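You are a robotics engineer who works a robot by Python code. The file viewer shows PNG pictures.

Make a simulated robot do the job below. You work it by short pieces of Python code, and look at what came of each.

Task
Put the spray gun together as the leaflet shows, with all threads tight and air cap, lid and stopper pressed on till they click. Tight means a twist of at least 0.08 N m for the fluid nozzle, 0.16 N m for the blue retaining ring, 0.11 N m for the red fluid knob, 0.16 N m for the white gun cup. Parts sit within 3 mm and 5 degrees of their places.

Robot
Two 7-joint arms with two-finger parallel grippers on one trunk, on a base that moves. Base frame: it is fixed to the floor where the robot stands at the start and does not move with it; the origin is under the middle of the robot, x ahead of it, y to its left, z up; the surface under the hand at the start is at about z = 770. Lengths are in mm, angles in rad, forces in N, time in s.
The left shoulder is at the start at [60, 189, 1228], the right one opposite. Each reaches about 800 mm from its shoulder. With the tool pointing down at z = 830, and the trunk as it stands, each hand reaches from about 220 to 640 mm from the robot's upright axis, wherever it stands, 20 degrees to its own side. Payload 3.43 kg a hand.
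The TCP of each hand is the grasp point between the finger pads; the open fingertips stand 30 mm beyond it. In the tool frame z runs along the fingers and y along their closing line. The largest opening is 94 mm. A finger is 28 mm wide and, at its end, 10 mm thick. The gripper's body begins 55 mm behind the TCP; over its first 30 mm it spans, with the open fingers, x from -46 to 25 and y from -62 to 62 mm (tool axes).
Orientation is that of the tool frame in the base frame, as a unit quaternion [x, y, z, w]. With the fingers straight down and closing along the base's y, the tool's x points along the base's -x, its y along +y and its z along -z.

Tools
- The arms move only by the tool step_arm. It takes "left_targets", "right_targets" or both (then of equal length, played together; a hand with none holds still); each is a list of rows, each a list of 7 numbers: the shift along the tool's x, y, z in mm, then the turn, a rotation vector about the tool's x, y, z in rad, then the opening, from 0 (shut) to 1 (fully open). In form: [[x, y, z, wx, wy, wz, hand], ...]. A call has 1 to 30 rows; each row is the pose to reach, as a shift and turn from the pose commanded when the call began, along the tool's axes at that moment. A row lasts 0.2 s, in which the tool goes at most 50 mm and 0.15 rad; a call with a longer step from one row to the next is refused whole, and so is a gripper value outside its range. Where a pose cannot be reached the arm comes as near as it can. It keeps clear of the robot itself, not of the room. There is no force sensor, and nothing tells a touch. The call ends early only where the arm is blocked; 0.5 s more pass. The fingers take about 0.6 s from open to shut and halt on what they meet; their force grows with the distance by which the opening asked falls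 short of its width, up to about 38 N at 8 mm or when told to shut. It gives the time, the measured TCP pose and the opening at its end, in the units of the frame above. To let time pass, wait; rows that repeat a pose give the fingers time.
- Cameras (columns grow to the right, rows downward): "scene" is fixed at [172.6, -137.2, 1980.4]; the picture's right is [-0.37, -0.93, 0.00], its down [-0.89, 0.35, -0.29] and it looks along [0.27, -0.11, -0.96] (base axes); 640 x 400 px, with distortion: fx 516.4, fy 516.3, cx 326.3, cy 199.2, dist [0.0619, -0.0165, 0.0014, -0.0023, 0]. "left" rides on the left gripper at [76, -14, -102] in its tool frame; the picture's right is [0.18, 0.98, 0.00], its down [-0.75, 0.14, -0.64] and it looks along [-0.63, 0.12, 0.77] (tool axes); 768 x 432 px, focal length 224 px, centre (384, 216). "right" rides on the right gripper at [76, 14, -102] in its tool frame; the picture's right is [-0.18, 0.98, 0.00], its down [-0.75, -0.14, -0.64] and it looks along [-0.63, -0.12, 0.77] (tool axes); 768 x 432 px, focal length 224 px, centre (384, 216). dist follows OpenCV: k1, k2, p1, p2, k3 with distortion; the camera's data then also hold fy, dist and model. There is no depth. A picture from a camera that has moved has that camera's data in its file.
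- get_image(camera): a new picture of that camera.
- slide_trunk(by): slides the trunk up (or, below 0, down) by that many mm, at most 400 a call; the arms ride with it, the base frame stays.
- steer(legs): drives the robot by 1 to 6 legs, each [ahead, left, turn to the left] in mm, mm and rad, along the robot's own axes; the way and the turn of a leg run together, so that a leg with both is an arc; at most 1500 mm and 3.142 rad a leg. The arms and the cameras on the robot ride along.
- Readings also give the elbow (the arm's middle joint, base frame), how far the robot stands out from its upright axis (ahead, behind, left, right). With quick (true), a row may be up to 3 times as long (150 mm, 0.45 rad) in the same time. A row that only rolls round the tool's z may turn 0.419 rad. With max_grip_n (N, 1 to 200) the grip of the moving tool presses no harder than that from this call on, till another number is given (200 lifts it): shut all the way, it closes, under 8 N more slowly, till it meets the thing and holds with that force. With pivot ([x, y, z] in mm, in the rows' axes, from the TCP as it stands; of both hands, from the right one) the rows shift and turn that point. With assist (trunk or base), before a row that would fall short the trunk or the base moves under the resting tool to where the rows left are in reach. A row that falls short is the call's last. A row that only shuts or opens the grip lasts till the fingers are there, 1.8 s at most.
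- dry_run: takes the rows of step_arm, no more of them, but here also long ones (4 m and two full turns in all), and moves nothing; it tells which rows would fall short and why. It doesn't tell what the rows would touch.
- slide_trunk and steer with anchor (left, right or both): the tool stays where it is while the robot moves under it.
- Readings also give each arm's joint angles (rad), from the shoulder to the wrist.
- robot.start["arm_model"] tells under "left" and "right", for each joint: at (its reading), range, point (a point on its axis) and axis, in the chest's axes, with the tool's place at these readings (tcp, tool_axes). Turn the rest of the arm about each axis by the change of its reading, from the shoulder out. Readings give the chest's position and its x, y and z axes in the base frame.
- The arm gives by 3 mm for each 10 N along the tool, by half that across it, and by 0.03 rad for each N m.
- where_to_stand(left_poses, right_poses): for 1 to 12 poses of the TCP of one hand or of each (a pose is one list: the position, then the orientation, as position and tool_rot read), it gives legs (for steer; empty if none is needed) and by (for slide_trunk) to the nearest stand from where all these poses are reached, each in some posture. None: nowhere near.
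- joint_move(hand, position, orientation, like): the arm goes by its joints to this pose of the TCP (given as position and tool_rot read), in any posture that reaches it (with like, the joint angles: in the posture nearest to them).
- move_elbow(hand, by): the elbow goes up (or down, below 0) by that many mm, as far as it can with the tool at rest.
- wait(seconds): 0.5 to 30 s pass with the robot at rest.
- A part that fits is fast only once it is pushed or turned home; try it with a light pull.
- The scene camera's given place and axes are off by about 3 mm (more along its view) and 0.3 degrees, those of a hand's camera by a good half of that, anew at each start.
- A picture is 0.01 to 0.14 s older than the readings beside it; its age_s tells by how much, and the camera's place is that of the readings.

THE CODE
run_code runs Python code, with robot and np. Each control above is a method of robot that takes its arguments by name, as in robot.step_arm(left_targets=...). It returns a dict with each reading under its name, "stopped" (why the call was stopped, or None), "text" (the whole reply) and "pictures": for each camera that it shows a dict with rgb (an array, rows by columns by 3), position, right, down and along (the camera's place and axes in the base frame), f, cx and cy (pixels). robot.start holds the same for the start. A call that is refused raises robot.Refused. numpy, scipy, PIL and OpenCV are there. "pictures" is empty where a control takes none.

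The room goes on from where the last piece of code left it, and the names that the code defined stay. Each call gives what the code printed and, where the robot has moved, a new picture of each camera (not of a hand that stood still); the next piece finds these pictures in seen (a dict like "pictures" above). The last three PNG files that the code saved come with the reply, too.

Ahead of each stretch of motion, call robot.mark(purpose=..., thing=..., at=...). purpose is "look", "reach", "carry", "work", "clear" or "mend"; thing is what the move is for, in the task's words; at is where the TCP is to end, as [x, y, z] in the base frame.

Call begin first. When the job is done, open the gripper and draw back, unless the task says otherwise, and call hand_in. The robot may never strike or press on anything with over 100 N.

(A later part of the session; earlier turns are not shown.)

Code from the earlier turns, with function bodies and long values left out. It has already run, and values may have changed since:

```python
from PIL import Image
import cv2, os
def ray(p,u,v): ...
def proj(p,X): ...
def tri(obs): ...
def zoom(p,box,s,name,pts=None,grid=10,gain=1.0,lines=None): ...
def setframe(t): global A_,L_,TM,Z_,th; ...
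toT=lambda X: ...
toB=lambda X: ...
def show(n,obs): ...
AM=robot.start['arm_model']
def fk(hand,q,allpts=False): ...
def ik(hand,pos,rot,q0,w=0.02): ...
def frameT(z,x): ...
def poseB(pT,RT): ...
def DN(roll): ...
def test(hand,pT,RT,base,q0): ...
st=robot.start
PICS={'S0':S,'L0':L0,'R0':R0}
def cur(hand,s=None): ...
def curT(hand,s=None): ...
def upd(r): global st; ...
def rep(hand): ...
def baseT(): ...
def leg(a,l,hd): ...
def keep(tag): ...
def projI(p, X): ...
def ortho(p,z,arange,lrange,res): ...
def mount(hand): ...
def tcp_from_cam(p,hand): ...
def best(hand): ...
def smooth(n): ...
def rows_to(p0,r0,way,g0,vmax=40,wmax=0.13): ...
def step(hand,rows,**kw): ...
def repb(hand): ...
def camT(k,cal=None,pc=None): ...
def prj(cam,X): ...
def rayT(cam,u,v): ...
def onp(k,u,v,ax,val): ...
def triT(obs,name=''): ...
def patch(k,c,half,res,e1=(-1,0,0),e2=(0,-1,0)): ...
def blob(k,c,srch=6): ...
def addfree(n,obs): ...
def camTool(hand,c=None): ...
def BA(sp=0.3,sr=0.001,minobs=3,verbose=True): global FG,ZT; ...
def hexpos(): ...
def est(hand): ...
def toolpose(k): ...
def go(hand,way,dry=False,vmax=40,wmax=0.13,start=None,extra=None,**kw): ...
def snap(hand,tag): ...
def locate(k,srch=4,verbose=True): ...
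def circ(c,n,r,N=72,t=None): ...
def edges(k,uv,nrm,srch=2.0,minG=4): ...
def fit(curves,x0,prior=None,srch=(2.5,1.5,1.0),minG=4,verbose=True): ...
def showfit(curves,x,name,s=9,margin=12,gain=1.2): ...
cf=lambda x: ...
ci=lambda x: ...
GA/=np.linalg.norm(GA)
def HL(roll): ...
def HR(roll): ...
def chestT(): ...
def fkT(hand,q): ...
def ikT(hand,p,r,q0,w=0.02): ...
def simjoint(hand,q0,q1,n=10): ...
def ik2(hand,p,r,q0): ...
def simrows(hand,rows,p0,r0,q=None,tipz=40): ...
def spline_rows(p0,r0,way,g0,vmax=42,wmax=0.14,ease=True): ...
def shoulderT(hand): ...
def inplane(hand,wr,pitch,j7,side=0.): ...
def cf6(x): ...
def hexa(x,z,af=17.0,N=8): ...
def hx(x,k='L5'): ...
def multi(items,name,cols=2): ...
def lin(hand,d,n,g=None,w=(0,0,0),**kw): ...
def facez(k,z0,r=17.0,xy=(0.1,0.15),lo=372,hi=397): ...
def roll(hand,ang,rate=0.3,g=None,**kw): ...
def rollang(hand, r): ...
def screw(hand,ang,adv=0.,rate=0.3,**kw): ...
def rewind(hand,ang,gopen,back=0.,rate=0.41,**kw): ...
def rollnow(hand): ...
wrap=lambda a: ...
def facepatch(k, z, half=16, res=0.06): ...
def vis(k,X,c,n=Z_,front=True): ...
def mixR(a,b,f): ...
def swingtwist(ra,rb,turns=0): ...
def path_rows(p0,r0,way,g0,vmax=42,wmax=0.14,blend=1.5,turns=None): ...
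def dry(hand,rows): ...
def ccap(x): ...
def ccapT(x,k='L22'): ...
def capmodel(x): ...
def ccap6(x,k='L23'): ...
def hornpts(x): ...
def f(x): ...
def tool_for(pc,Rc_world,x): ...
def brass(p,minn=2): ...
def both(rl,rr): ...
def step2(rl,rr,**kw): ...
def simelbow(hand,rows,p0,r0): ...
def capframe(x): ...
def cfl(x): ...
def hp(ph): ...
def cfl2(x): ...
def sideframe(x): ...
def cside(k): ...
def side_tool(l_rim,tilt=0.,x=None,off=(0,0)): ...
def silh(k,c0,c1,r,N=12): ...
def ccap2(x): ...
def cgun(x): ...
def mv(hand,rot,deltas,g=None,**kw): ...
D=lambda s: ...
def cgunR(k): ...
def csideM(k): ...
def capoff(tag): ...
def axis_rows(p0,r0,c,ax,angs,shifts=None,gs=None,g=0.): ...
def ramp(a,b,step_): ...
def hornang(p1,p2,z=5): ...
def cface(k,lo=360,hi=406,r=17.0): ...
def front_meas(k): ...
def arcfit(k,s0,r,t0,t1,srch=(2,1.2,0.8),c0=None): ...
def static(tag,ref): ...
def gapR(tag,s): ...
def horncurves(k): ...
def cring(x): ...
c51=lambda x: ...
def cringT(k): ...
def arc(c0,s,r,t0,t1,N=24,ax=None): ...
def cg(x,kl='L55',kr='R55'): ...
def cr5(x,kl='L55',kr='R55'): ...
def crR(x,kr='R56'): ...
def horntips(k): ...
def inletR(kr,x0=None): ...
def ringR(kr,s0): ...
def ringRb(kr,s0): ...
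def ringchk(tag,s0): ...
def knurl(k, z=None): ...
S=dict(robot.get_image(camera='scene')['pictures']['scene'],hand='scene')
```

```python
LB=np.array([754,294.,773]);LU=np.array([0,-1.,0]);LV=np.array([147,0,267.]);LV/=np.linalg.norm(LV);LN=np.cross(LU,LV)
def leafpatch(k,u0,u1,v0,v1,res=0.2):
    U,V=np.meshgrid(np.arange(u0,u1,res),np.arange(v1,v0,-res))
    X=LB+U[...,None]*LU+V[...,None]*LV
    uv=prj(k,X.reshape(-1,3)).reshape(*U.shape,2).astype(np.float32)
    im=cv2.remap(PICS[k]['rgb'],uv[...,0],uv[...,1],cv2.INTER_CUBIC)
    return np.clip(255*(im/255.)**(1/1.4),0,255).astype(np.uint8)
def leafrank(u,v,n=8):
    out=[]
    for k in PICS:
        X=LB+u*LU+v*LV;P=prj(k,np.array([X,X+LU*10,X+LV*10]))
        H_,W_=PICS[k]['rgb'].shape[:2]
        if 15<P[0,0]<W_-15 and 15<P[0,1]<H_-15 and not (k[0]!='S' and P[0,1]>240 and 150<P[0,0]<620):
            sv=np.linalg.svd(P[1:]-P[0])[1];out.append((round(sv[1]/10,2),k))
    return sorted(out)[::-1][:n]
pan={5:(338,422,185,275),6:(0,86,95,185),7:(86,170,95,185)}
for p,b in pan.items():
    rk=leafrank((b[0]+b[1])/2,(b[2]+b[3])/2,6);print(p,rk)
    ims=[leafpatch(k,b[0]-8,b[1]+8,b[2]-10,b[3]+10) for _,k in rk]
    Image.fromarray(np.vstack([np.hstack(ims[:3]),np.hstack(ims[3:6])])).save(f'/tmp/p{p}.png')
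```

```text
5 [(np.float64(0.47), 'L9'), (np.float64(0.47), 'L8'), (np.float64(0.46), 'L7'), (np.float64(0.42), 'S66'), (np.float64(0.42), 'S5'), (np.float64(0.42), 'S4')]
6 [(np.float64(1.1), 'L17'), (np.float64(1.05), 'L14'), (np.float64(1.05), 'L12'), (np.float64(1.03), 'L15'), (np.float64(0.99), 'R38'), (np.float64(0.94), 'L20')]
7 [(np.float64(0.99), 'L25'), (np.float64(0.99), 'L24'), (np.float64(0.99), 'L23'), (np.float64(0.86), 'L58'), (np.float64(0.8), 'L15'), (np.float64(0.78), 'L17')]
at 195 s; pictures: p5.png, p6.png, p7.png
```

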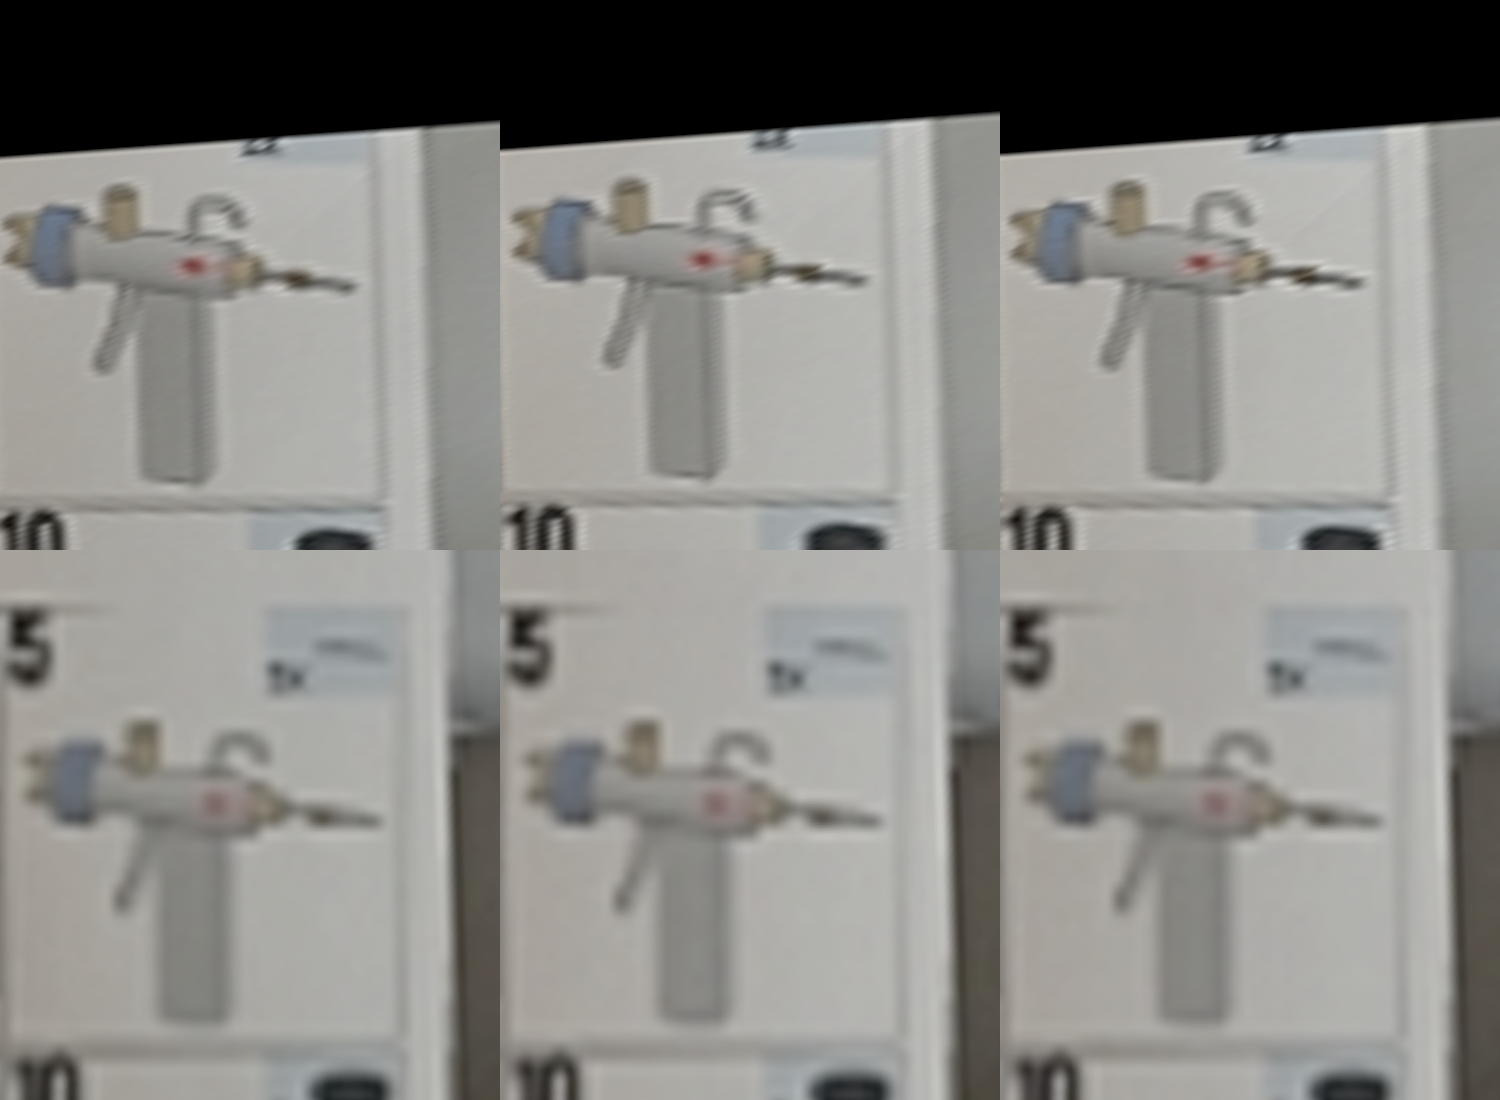

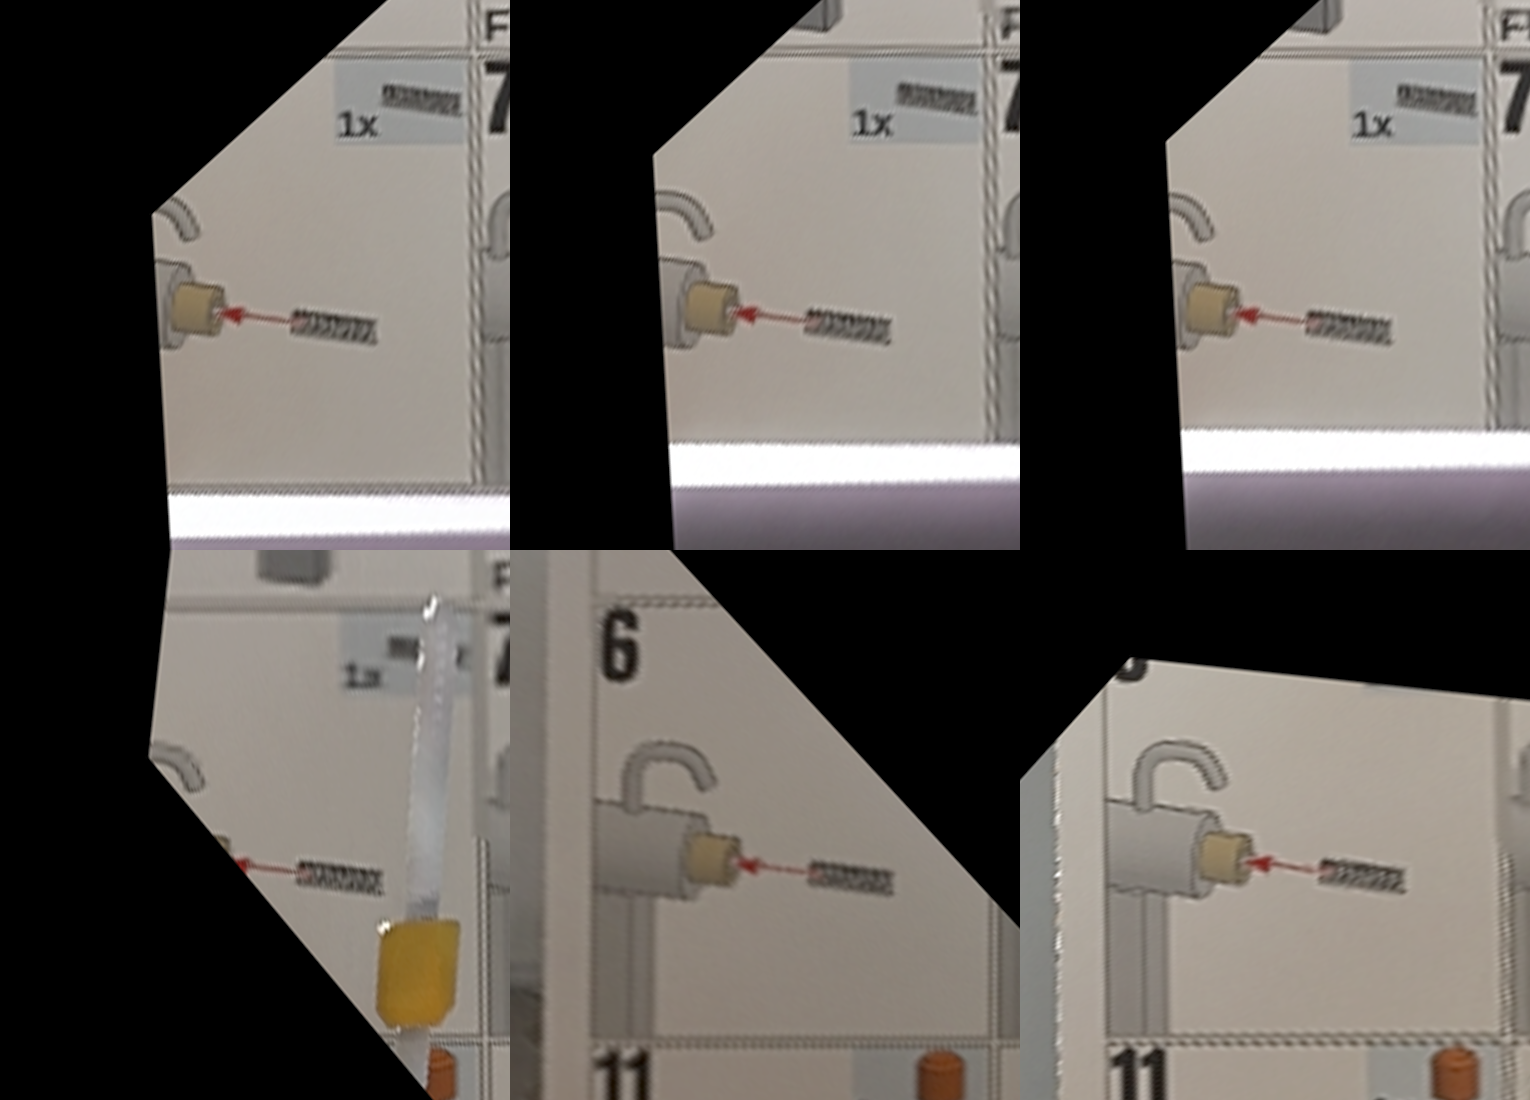

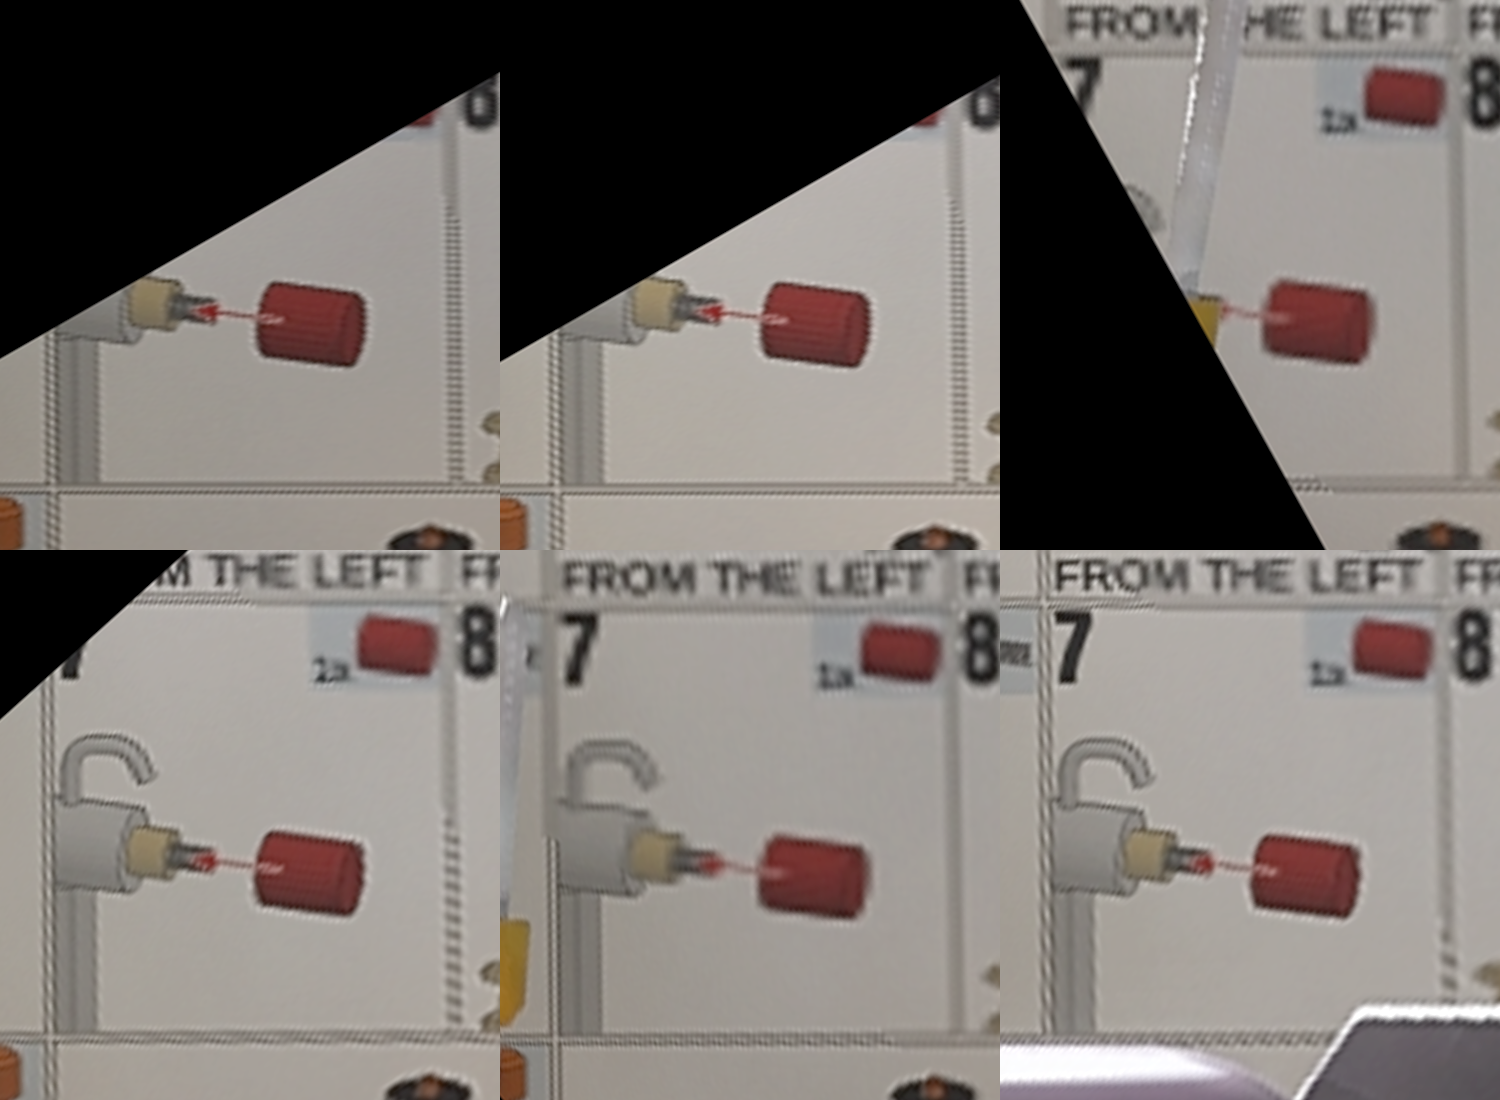

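```python
Image.fromarray(PICS['S0']['rgb']).resize((1600,1000),Image.BICUBIC).save('/tmp/a.png')
multi([('L66',(150,0,400,160),3.2,dict(gain=1.5,grid=0)),('L61',(150,0,400,160),3.2,dict(gain=1.5,grid=0)),('L55',(180,30,430,190),3.2,dict(gain=1.5,grid=0)),('L60',(180,30,430,190),3.2,dict(gain=1.5,grid=0))],'/tmp/b.png')
Image.fromarray(np.vstack([np.hstack([PICS[k]['rgb'] for k in ks]) for ks in (('L0','R0'),('L1','R1'),('L2','R2'))])).save('/tmp/c.png')
```

```text
at 195 s; pictures: a.png, b.png, c.png
```

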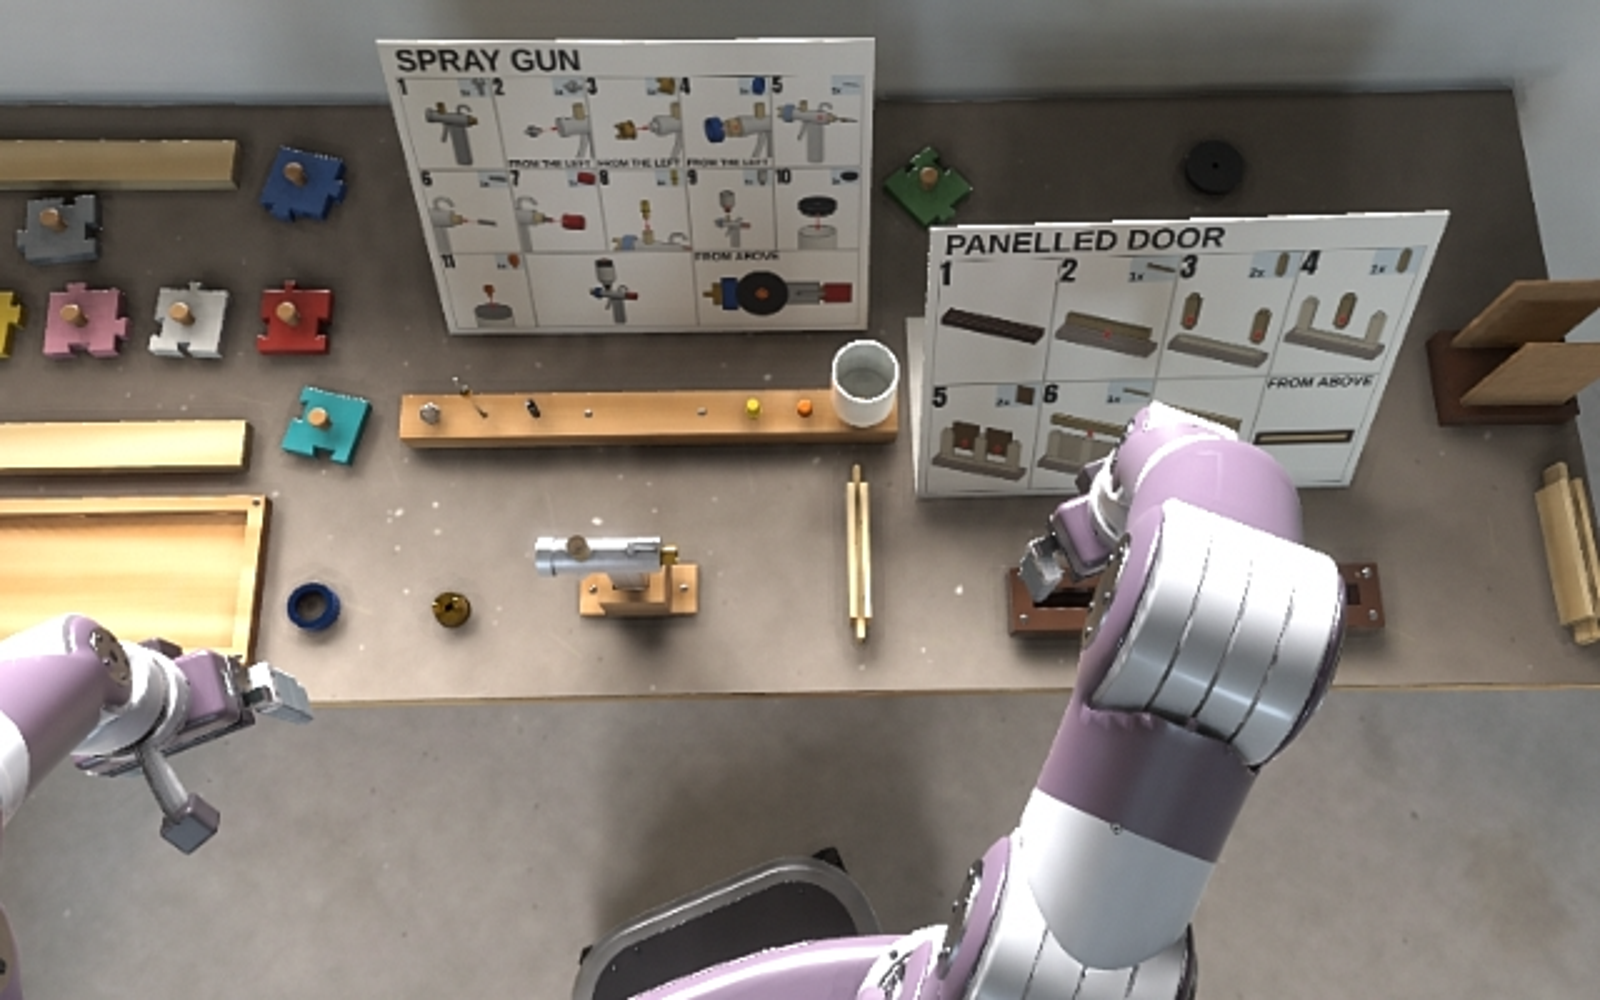

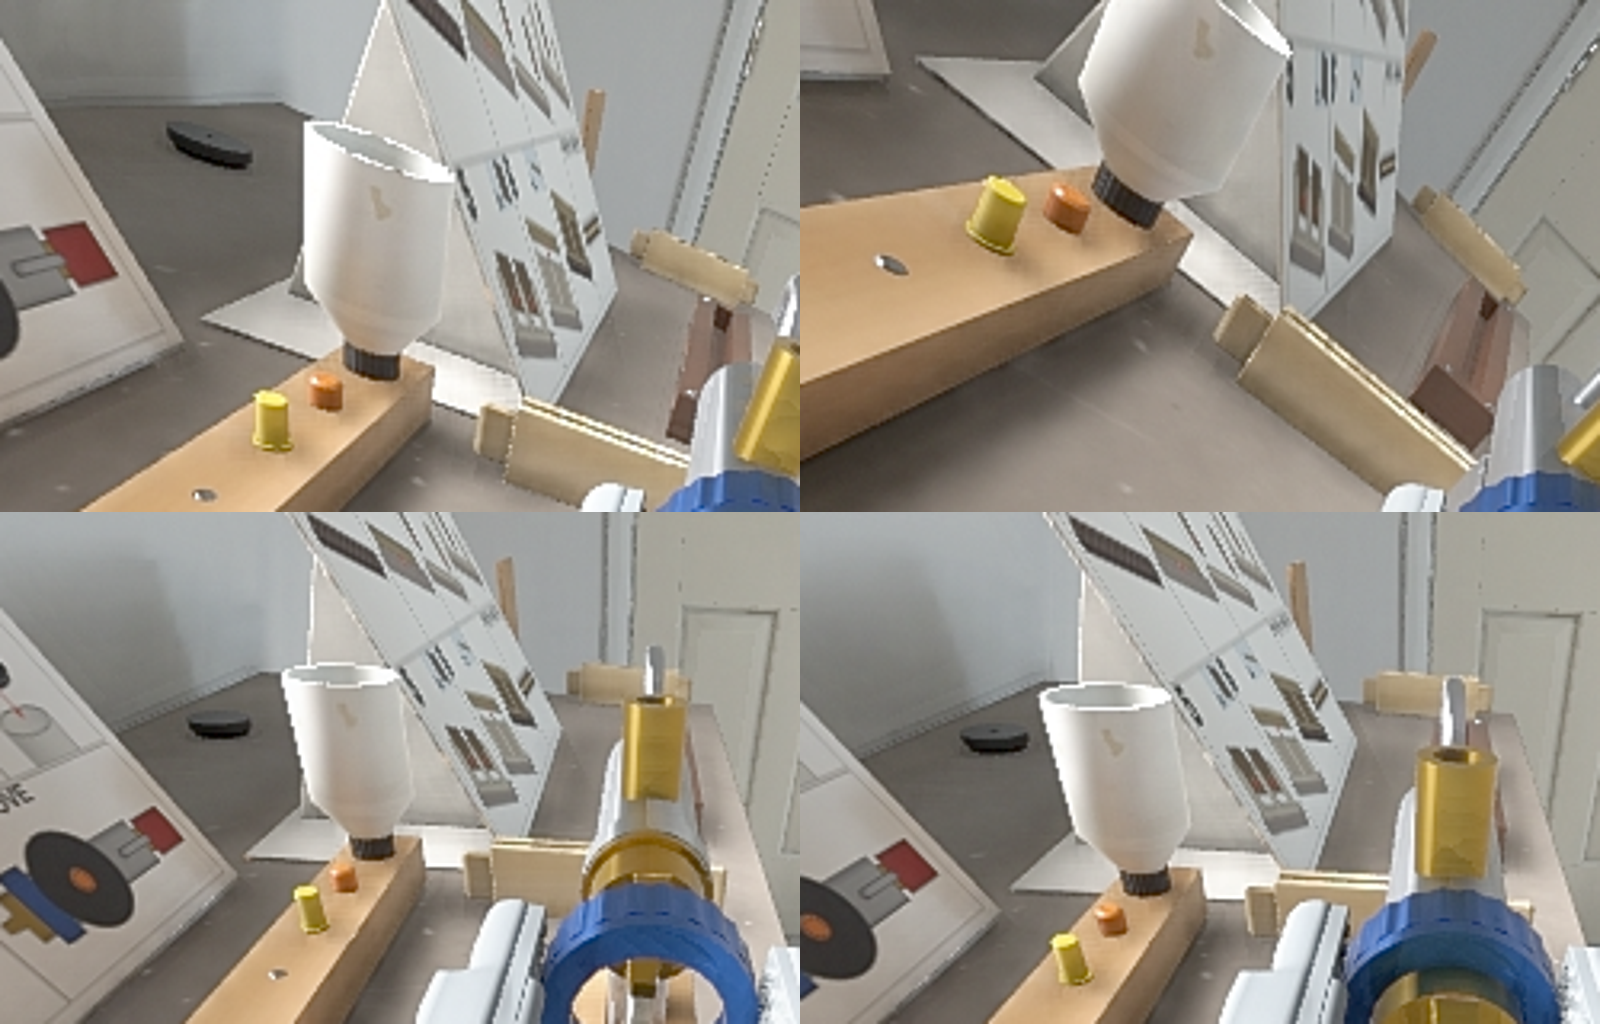

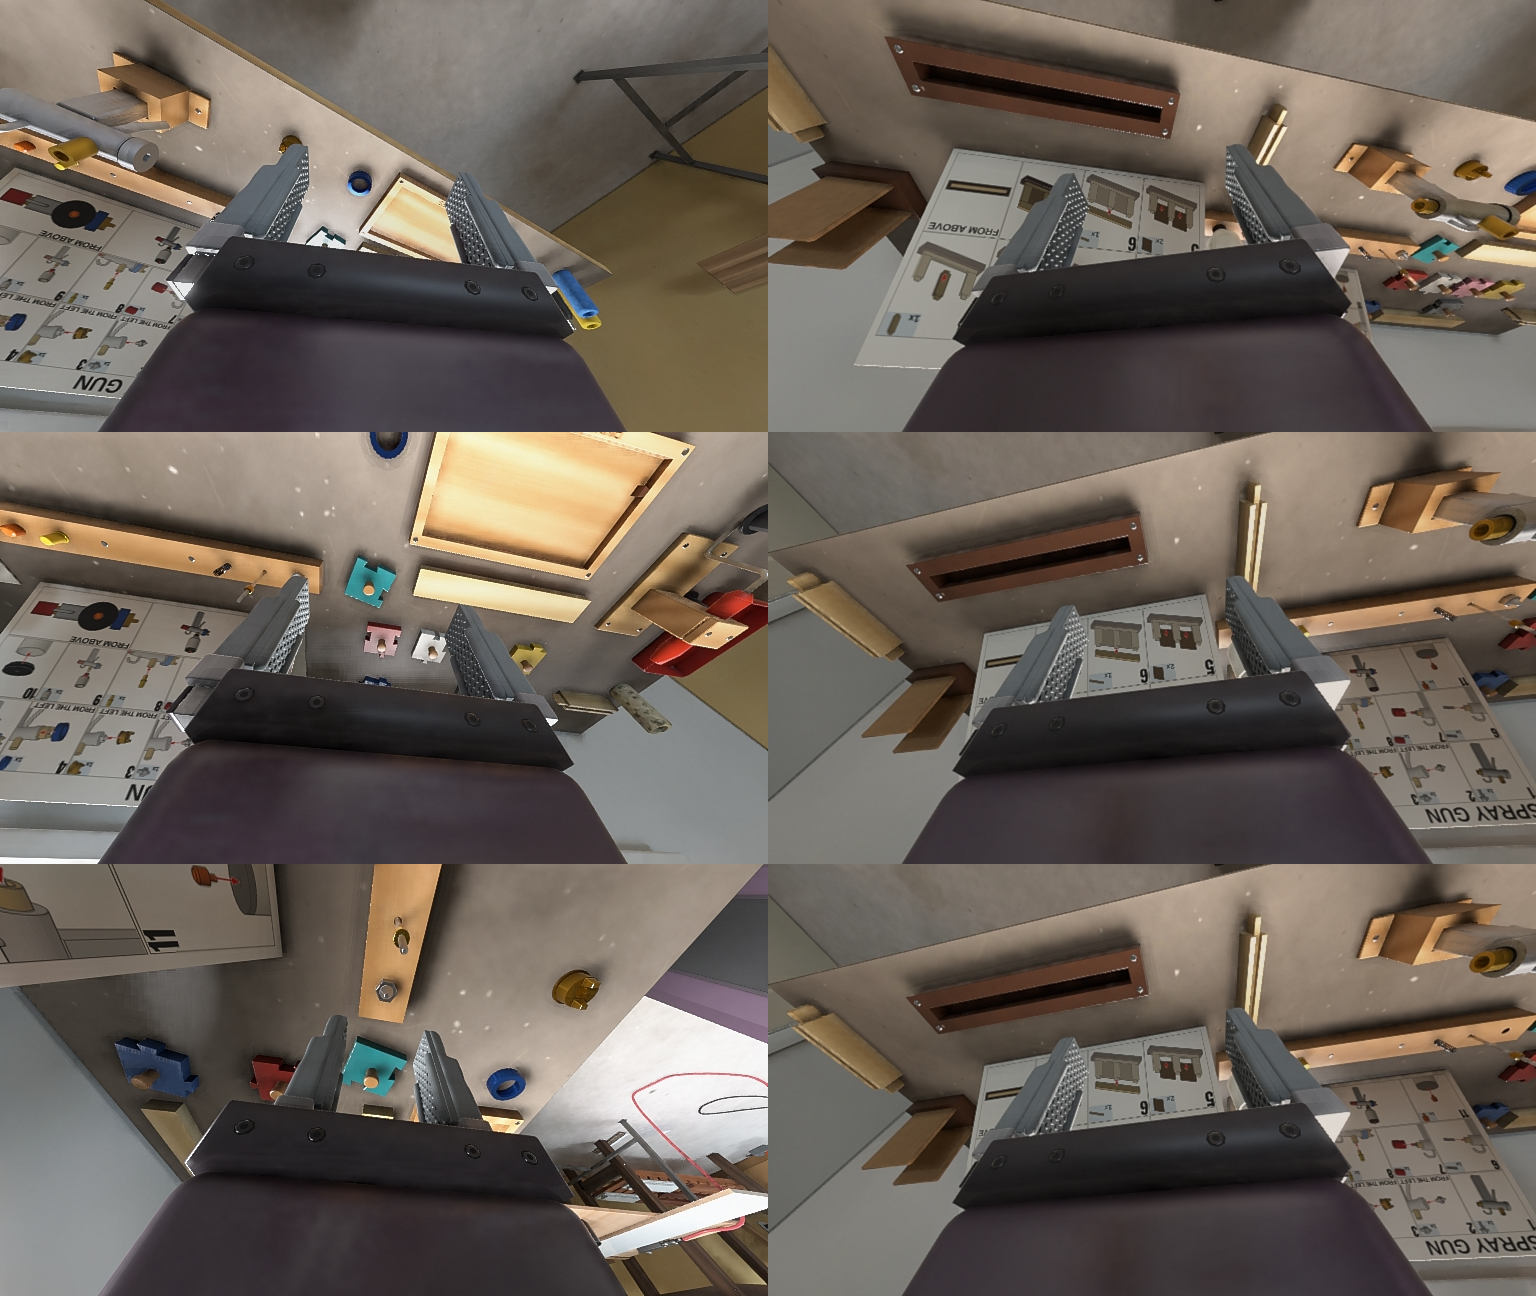

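```python
def handmask(k):
    m=np.ones((432,768),np.uint8)
    if k[0]=='S': return np.ones((400,640),np.uint8)
    poly=np.array([[95,432],[185,305],[228,235],[545,268],[575,335],[630,432]])
    if k[0]=='R': poly=np.c_[767-poly[:,0],poly[:,1]]
    cv2.fillPoly(m,[poly],0);return m
def cover(X):
    out=[]
    for k in PICS:
        uv=prj(k,X);m=handmask(k);ok=(uv[:,0]>0)&(uv[:,0]<m.shape[1]-1)&(uv[:,1]>0)&(uv[:,1]<m.shape[0]-1)
        ok[ok]&=m[uv[ok,1].astype(int),uv[ok,0].astype(int)]>0
        out.append((round(ok.mean(),2),k,np.round(camT(k)[0]).tolist()))
    return sorted(out)[::-1]
A_,L_=np.meshgrid(np.arange(780,1020,20),np.arange(680,1120,20));X=np.c_[A_.ravel(),L_.ravel(),np.full(A_.size,785)]
cv=cover(X)[:12];print(cv)
A_,L_=np.meshgrid(np.arange(400,780,20),np.arange(700,1120,20));X=np.c_[A_.ravel(),L_.ravel(),np.full(A_.size,785)]
print(cover(X)[:12])
ks=[c[1] for c in cv[:6]]
Image.fromarray(np.vstack([np.hstack([PICS[k]['rgb'] for k in ks[i:i+2]]) for i in (0,2,4)])).save('/tmp/c.png')
```

```text
[(np.float64(0.98), 'L5', [703.0, 237.0, 1032.0]), (np.float64(0.86), 'R0', [381.0, -303.0, 1125.0]), (np.float64(0.66), 'L4', [702.0, 236.0, 932.0]), (np.float64(0.64), 'L3', [701.0, 238.0, 932.0]), (np.float64(0.61), 'L1', [496.0, 396.0, 1132.0]), (np.float64(0.6), 'L28', [216.0, 538.0, 1064.0]), (np.float64(0.34), 'L52', [396.0, 386.0, 904.0]), (np.float64(0.34), 'L51', [397.0, 385.0, 944.0]), (np.float64(0.33), 'L54', [395.0, 384.0, 940.0]), (np.float64(0.33), 'L53', [396.0, 384.0, 904.0]), (np.float64(0.17), 'S66', [209.0, -67.0, 1981.0]), (np.float64(0.17), 'S5', [209.0, -67.0, 1981.0])]
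[(np.float64(0.83), 'L1', [496.0, 396.0, 1132.0]), (np.float64(0.52), 'L54', [395.0, 384.0, 940.0]), (np.float64(0.52), 'L51', [397.0, 385.0, 944.0]), (np.float64(0.43), 'L53', [396.0, 384.0, 904.0]), (np.float64(0.42), 'L52', [396.0, 386.0, 904.0]), (np.float64(0.38), 'L28', [216.0, 538.0, 1064.0]), (np.float64(0.26), 'L0', [264.0, 322.0, 1131.0]), (np.float64(0.08), 'R0', [381.0, -303.0, 1125.0]), (np.float64(0.08), 'L5', [703.0, 237.0, 1032.0]), (np.float64(0.08), 'L4', [702.0, 236.0, 932.0]), (np.float64(0.08), 'L3', [701.0, 238.0, 932.0]), (np.float64(0.03), 'S66', [209.0, -67.0, 1981.0])]
at 195 s; pictures: c.png
```

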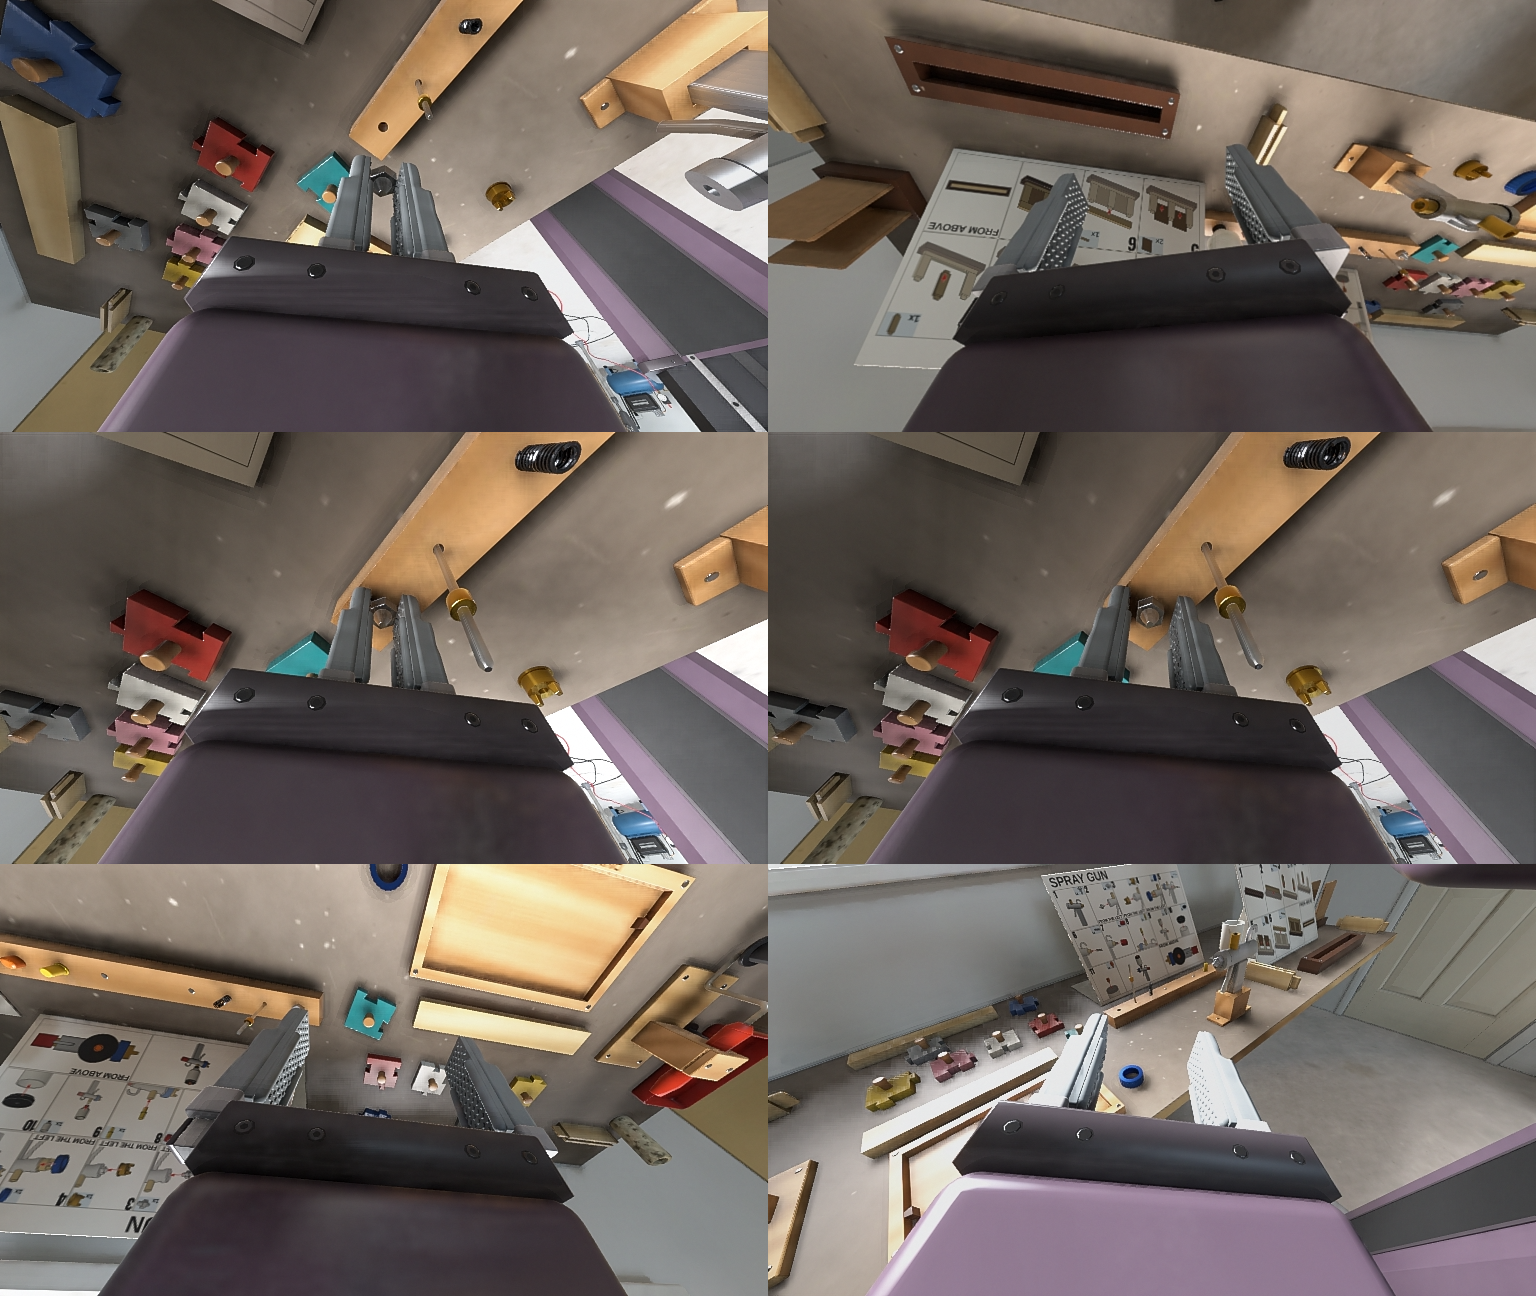

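```python
CH=chestT()
print(np.array(AM['right']['range']))
print(st['text'])
def family(hand,p,r,N=60,seed=0):
    rng=np.random.default_rng(seed);lo,hi=np.array(AM[hand]['range']).T;out=[]
    for i in range(N):
        q0=lo+(hi-lo)*rng.uniform(0.05,0.95,7)
        q,e1,e2=ik2(hand,p,r,q0)
        q,e1,e2=ik2(hand,p,r,q)
        if e1<1 and e2<0.01: out.append(q)
    out=sorted(out,key=lambda q:(q[5]>0,q[2]))
    for q in out[::max(1,len(out)//14)]:
        pts=fkT(hand,q)[2];print(np.round(q,2),'elbow',np.round(pts[3]),'margin',round(float(np.minimum(q-lo,hi-q).min()),2))
    return out
print('down at needle');f1=family('right',np.array([654,251,905.]),DN(-np.pi/2))
print('horizontal start');f2=family('right',np.array([486.5,-85,907.]),HR(1.0))
print('horizontal end');f3=family('right',np.array([486,20,907.]),HR(1.0))
```

```text
[[-2.25  2.25]
 [-0.31  2.71]
 [-0.45  1.66]
 [ 0.03  2.57]
 [-2.86  2.86]
 [-2.01  0.96]
 [-3.    3.  ]]
time: 195.1
left_position: [517.6, 0.3, 907.6]
left_tool_rot: [0.454, -0.541, 0.346, 0.618]
left_grip_width: 42.3
left_joint angles: [0.042, 1.173, 0.915, 1.105, -1.621, -1.571, -3.004]
left_elbow: [568.5, 199.1, 1177.9]
right_position: [505.9, -46.6, 1040.7]
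right_tool_rot: [-0.567, 0.824, -0.001, -0.001]
right_grip_width: 28.1
right_joint angles: [-0.435, 0.255, 0.476, 1.958, -0.007, 0.452, -1.115]
right_elbow: [356.0, -60.4, 1477.3]
left joints allow a turn about the tool's z of: [0.0, -6.109]
trunk travel left (down, up): [-799.0, 191.0]
robot x, y, heading: [191.5, 129.2, -0.352]
stands out: [409.0, 264.0, 266.0, 275.0]
chest position: [193.8, 125.4, 1226.0]
chest axes: [[0.9383, -0.3459, -0.0011], [0.3459, 0.9383, -0.0003], [0.0012, -0.0001, 1.0]]
down at needle
[-0.49  1.38 -0.21  1.24  0.    0.73 -1.07] elbow [ 473.  151. 1288.] margin 0.23
[-0.49  1.24  0.07  1.08  0.    0.75 -1.07] elbow [ 470.  150. 1284.] margin 0.21
[-0.49  1.24  0.09  1.07  0.    0.75 -1.07] elbow [ 470.  150. 1284.] margin 0.21
[-0.49  1.2   0.18  1.01  0.    0.76 -1.07] elbow [ 468.  149. 1282.] margin 0.2
[-0.49  1.19  0.18  1.    0.    0.76 -1.07] elbow [ 468.  149. 1281.] margin 0.2
[-0.49  1.14  0.32  0.89  0.    0.79 -1.07] elbow [ 464.  147. 1276.] margin 0.17
[-0.49  1.13  0.36  0.86  0.    0.8  -1.07] elbow [ 463.  146. 1274.] margin 0.16
[-0.49  1.12  0.37  0.85  0.    0.8  -1.07] elbow [ 463.  146. 1274.] margin 0.16
[-0.49  1.12  0.38  0.84  0.    0.8  -1.07] elbow [ 462.  146. 1273.] margin 0.16
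[-0.49  1.09  0.47  0.75  0.    0.83 -1.07] elbow [ 459.  144. 1268.] margin 0.13
[-0.49  1.05  0.61  0.61  0.    0.87 -1.07] elbow [ 453.  140. 1257.] margin 0.09
[-0.49  1.04  0.65  0.57  0.    0.89 -1.07] elbow [ 451.  139. 1254.] margin 0.07
[-0.49  1.03  0.69  0.51  0.    0.91 -1.07] elbow [ 449.  138. 1250.] margin 0.05
[-0.49  1.02  0.8   0.36  0.    0.96 -1.07] elbow [ 442.  135. 1237.] margin 0.0
[-0.49  1.02  0.8   0.36  0.    0.96 -1.07] elbow [ 442.  135. 1237.] margin 0.0
[-0.49  1.02  0.8   0.36  0.    0.96 -1.07] elbow [ 442.  135. 1237.] margin 0.0
[-0.49  1.02  0.8   0.36  0.    0.96 -1.07] elbow [ 442.  135. 1237.] margin 0.0
[-0.49  1.02  0.8   0.36  0.    0.96 -1.07] elbow [ 442.  135. 1237.] margin 0.0
[-0.49  1.02  0.8   0.36  0.    0.96 -1.07] elbow [ 442.  135. 1237.] margin 0.0
[-0.49  1.02  0.8   0.36  0.    0.96 -1.07] elbow [ 442.  135. 1237.] margin 0.0
[-0.49  1.02  0.8   0.36  0.    0.96 -1.07] elbow [ 442.  135. 1237.] margin 0.0
[-0.49  1.02  0.8   0.36  0.    0.96 -1.07] elbow [ 442.  135. 1237.] margin 0.0
[-0.49  1.02  0.8   0.36  0.    0.96 -1.07] elbow [ 442.  135. 1237.] margin 0.0
[-0.49  1.02  0.8   0.36  0.    0.96 -1.07] elbow [ 442.  134. 1237.] margin 0.0
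[-0.49  1.02  0.8   0.36  0.    0.96 -1.07] elbow [ 442.  134. 1237.] margin 0.0
horizontal start
[ 0.79  1.78 -0.22  1.35 -2.35 -1.74 -1.98] elbow [ 420. -223. 1162.] margin 0.24
[ 0.79  1.74 -0.15  1.32 -2.35 -1.74 -1.98] elbow [ 420. -222. 1162.] margin 0.27
[ 0.79  1.64  0.06  1.2  -2.34 -1.75 -1.97] elbow [ 418. -220. 1160.] margin 0.26
[ 0.79  1.62  0.11  1.16 -2.34 -1.75 -1.96] elbow [ 417. -219. 1160.] margin 0.26
[ 0.79  1.57  0.22  1.09 -2.34 -1.76 -1.95] elbow [ 414. -217. 1158.] margin 0.25
[ 0.79  1.52  0.34  0.99 -2.34 -1.78 -1.94] elbow [ 410. -213. 1156.] margin 0.23
[ 0.79  1.37  0.91  0.38 -2.3  -1.91 -1.79] elbow [ 377. -180. 1130.] margin 0.1
[ 0.79  1.37  0.91  0.38 -2.3  -1.91 -1.79] elbow [ 377. -180. 1130.] margin 0.1
[ 0.79  1.37  0.92  0.37 -2.3  -1.91 -1.78] elbow [ 376. -179. 1129.] margin 0.09
[ 0.79  1.37  0.98  0.26 -2.28 -1.94 -1.75] elbow [ 370. -173. 1122.] margin 0.07
[ 0.79  1.38  1.05  0.14 -2.27 -1.97 -1.71] elbow [ 363. -166. 1114.] margin 0.04
[ 0.79  1.38  1.05  0.13 -2.27 -1.97 -1.71] elbow [ 362. -165. 1114.] margin 0.03
[ 0.79  1.4   1.08  0.05 -2.26 -1.99 -1.68] elbow [ 357. -160. 1108.] margin 0.01
[ 0.79  1.4   1.09  0.03 -2.26 -2.   -1.68] elbow [ 357. -160. 1107.] margin 0.0
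[ 0.79  1.4   1.09  0.03 -2.26 -2.   -1.68] elbow [ 357. -160. 1107.] margin 0.0
horizontal end
[ 0.57  1.72 -0.21  1.66 -2.14 -1.56 -2.17] elbow [ 465. -171. 1178.] margin 0.25
[ 0.57  1.71 -0.19  1.65 -2.14 -1.56 -2.17] elbow [ 465. -171. 1178.] margin 0.27
[ 0.57  1.69 -0.14  1.62 -2.14 -1.56 -2.17] elbow [ 465. -171. 1178.] margin 0.31
[ 0.57  1.58  0.07  1.51 -2.14 -1.57 -2.16] elbow [ 462. -169. 1177.] margin 0.44
[ 0.57  1.56  0.12  1.47 -2.14 -1.57 -2.15] elbow [ 461. -168. 1177.] margin 0.44
[ 0.57  1.5   0.23  1.4  -2.14 -1.58 -2.14] elbow [ 458. -166. 1177.] margin 0.43
[ 0.57  1.44  0.37  1.31 -2.14 -1.59 -2.12] elbow [ 453. -163. 1176.] margin 0.42
[ 0.57  1.38  0.5   1.21 -2.14 -1.6  -2.1 ] elbow [ 447. -159. 1175.] margin 0.41
[ 0.57  1.21  0.96  0.79 -2.13 -1.67 -1.99] elbow [ 417. -140. 1166.] margin 0.33
[ 0.57  1.2   0.98  0.77 -2.13 -1.68 -1.98] elbow [ 415. -139. 1165.] margin 0.33
[ 0.57  1.2   0.99  0.76 -2.13 -1.68 -1.98] elbow [ 414. -139. 1165.] margin 0.33
[ 0.57  1.18  1.05  0.69 -2.13 -1.69 -1.95] elbow [ 409. -135. 1163.] margin 0.31
[ 0.57  1.15  1.2   0.51 -2.12 -1.73 -1.9 ] elbow [ 395. -126. 1156.] margin 0.28
[ 0.57  1.15  1.21  0.48 -2.12 -1.73 -1.89] elbow [ 393. -125. 1155.] margin 0.27
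[ 0.57  1.15  1.23  0.46 -2.12 -1.74 -1.88] elbow [ 391. -124. 1154.] margin 0.27
[ 0.57  1.14  1.34  0.29 -2.11 -1.77 -1.83] elbow [ 378. -116. 1146.] margin 0.24
[ 0.57  1.15  1.38  0.22 -2.1  -1.78 -1.8 ] elbow [ 372. -112. 1143.] margin 0.19
at 195 s; pictures: none, as the robot has not moved
```

```python
p0,r0=est('left')
robot.mark(purpose='clear',thing='blue retaining ring',at=list(toB(p0+GA*95)))
rows=[[0,0,0,0,0,0,0.6]]+[[0,0,-z,0,0,-a,0.62] for z,a in ((8,0.0),(28,0.02),(55,0.06),(80,0.1),(95,0.12))]
step('left',rows)
k=snap('left','67');locate(k);kr=static('67','R55');repb('left')
multi([(k,(330,80,440,200),7,dict(gain=1.3)),(kr,(350,100,440,200),8,dict(gain=1.3))],'/tmp/a.png')
```

```text
L67 n 10 ok 6 med 0.39 cor [-1.    0.05 -1.52] [-1.6   0.4  -0.31] tool [483.87 278.65 908.34] [0.0076, -1.0, 0.0033]
left T [484.93 278.7  909.69] rd [483.39 280.07 906.8 ] z [0.0079, -1.0, 0.0017] x [0.2876, 0.0039, 0.9577] w 58.3 q [0.351, 1.199, 0.866, 1.073, -1.927, -1.573, -2.847] t 197.7
at 198 s; pictures: scene, left, a.png
```

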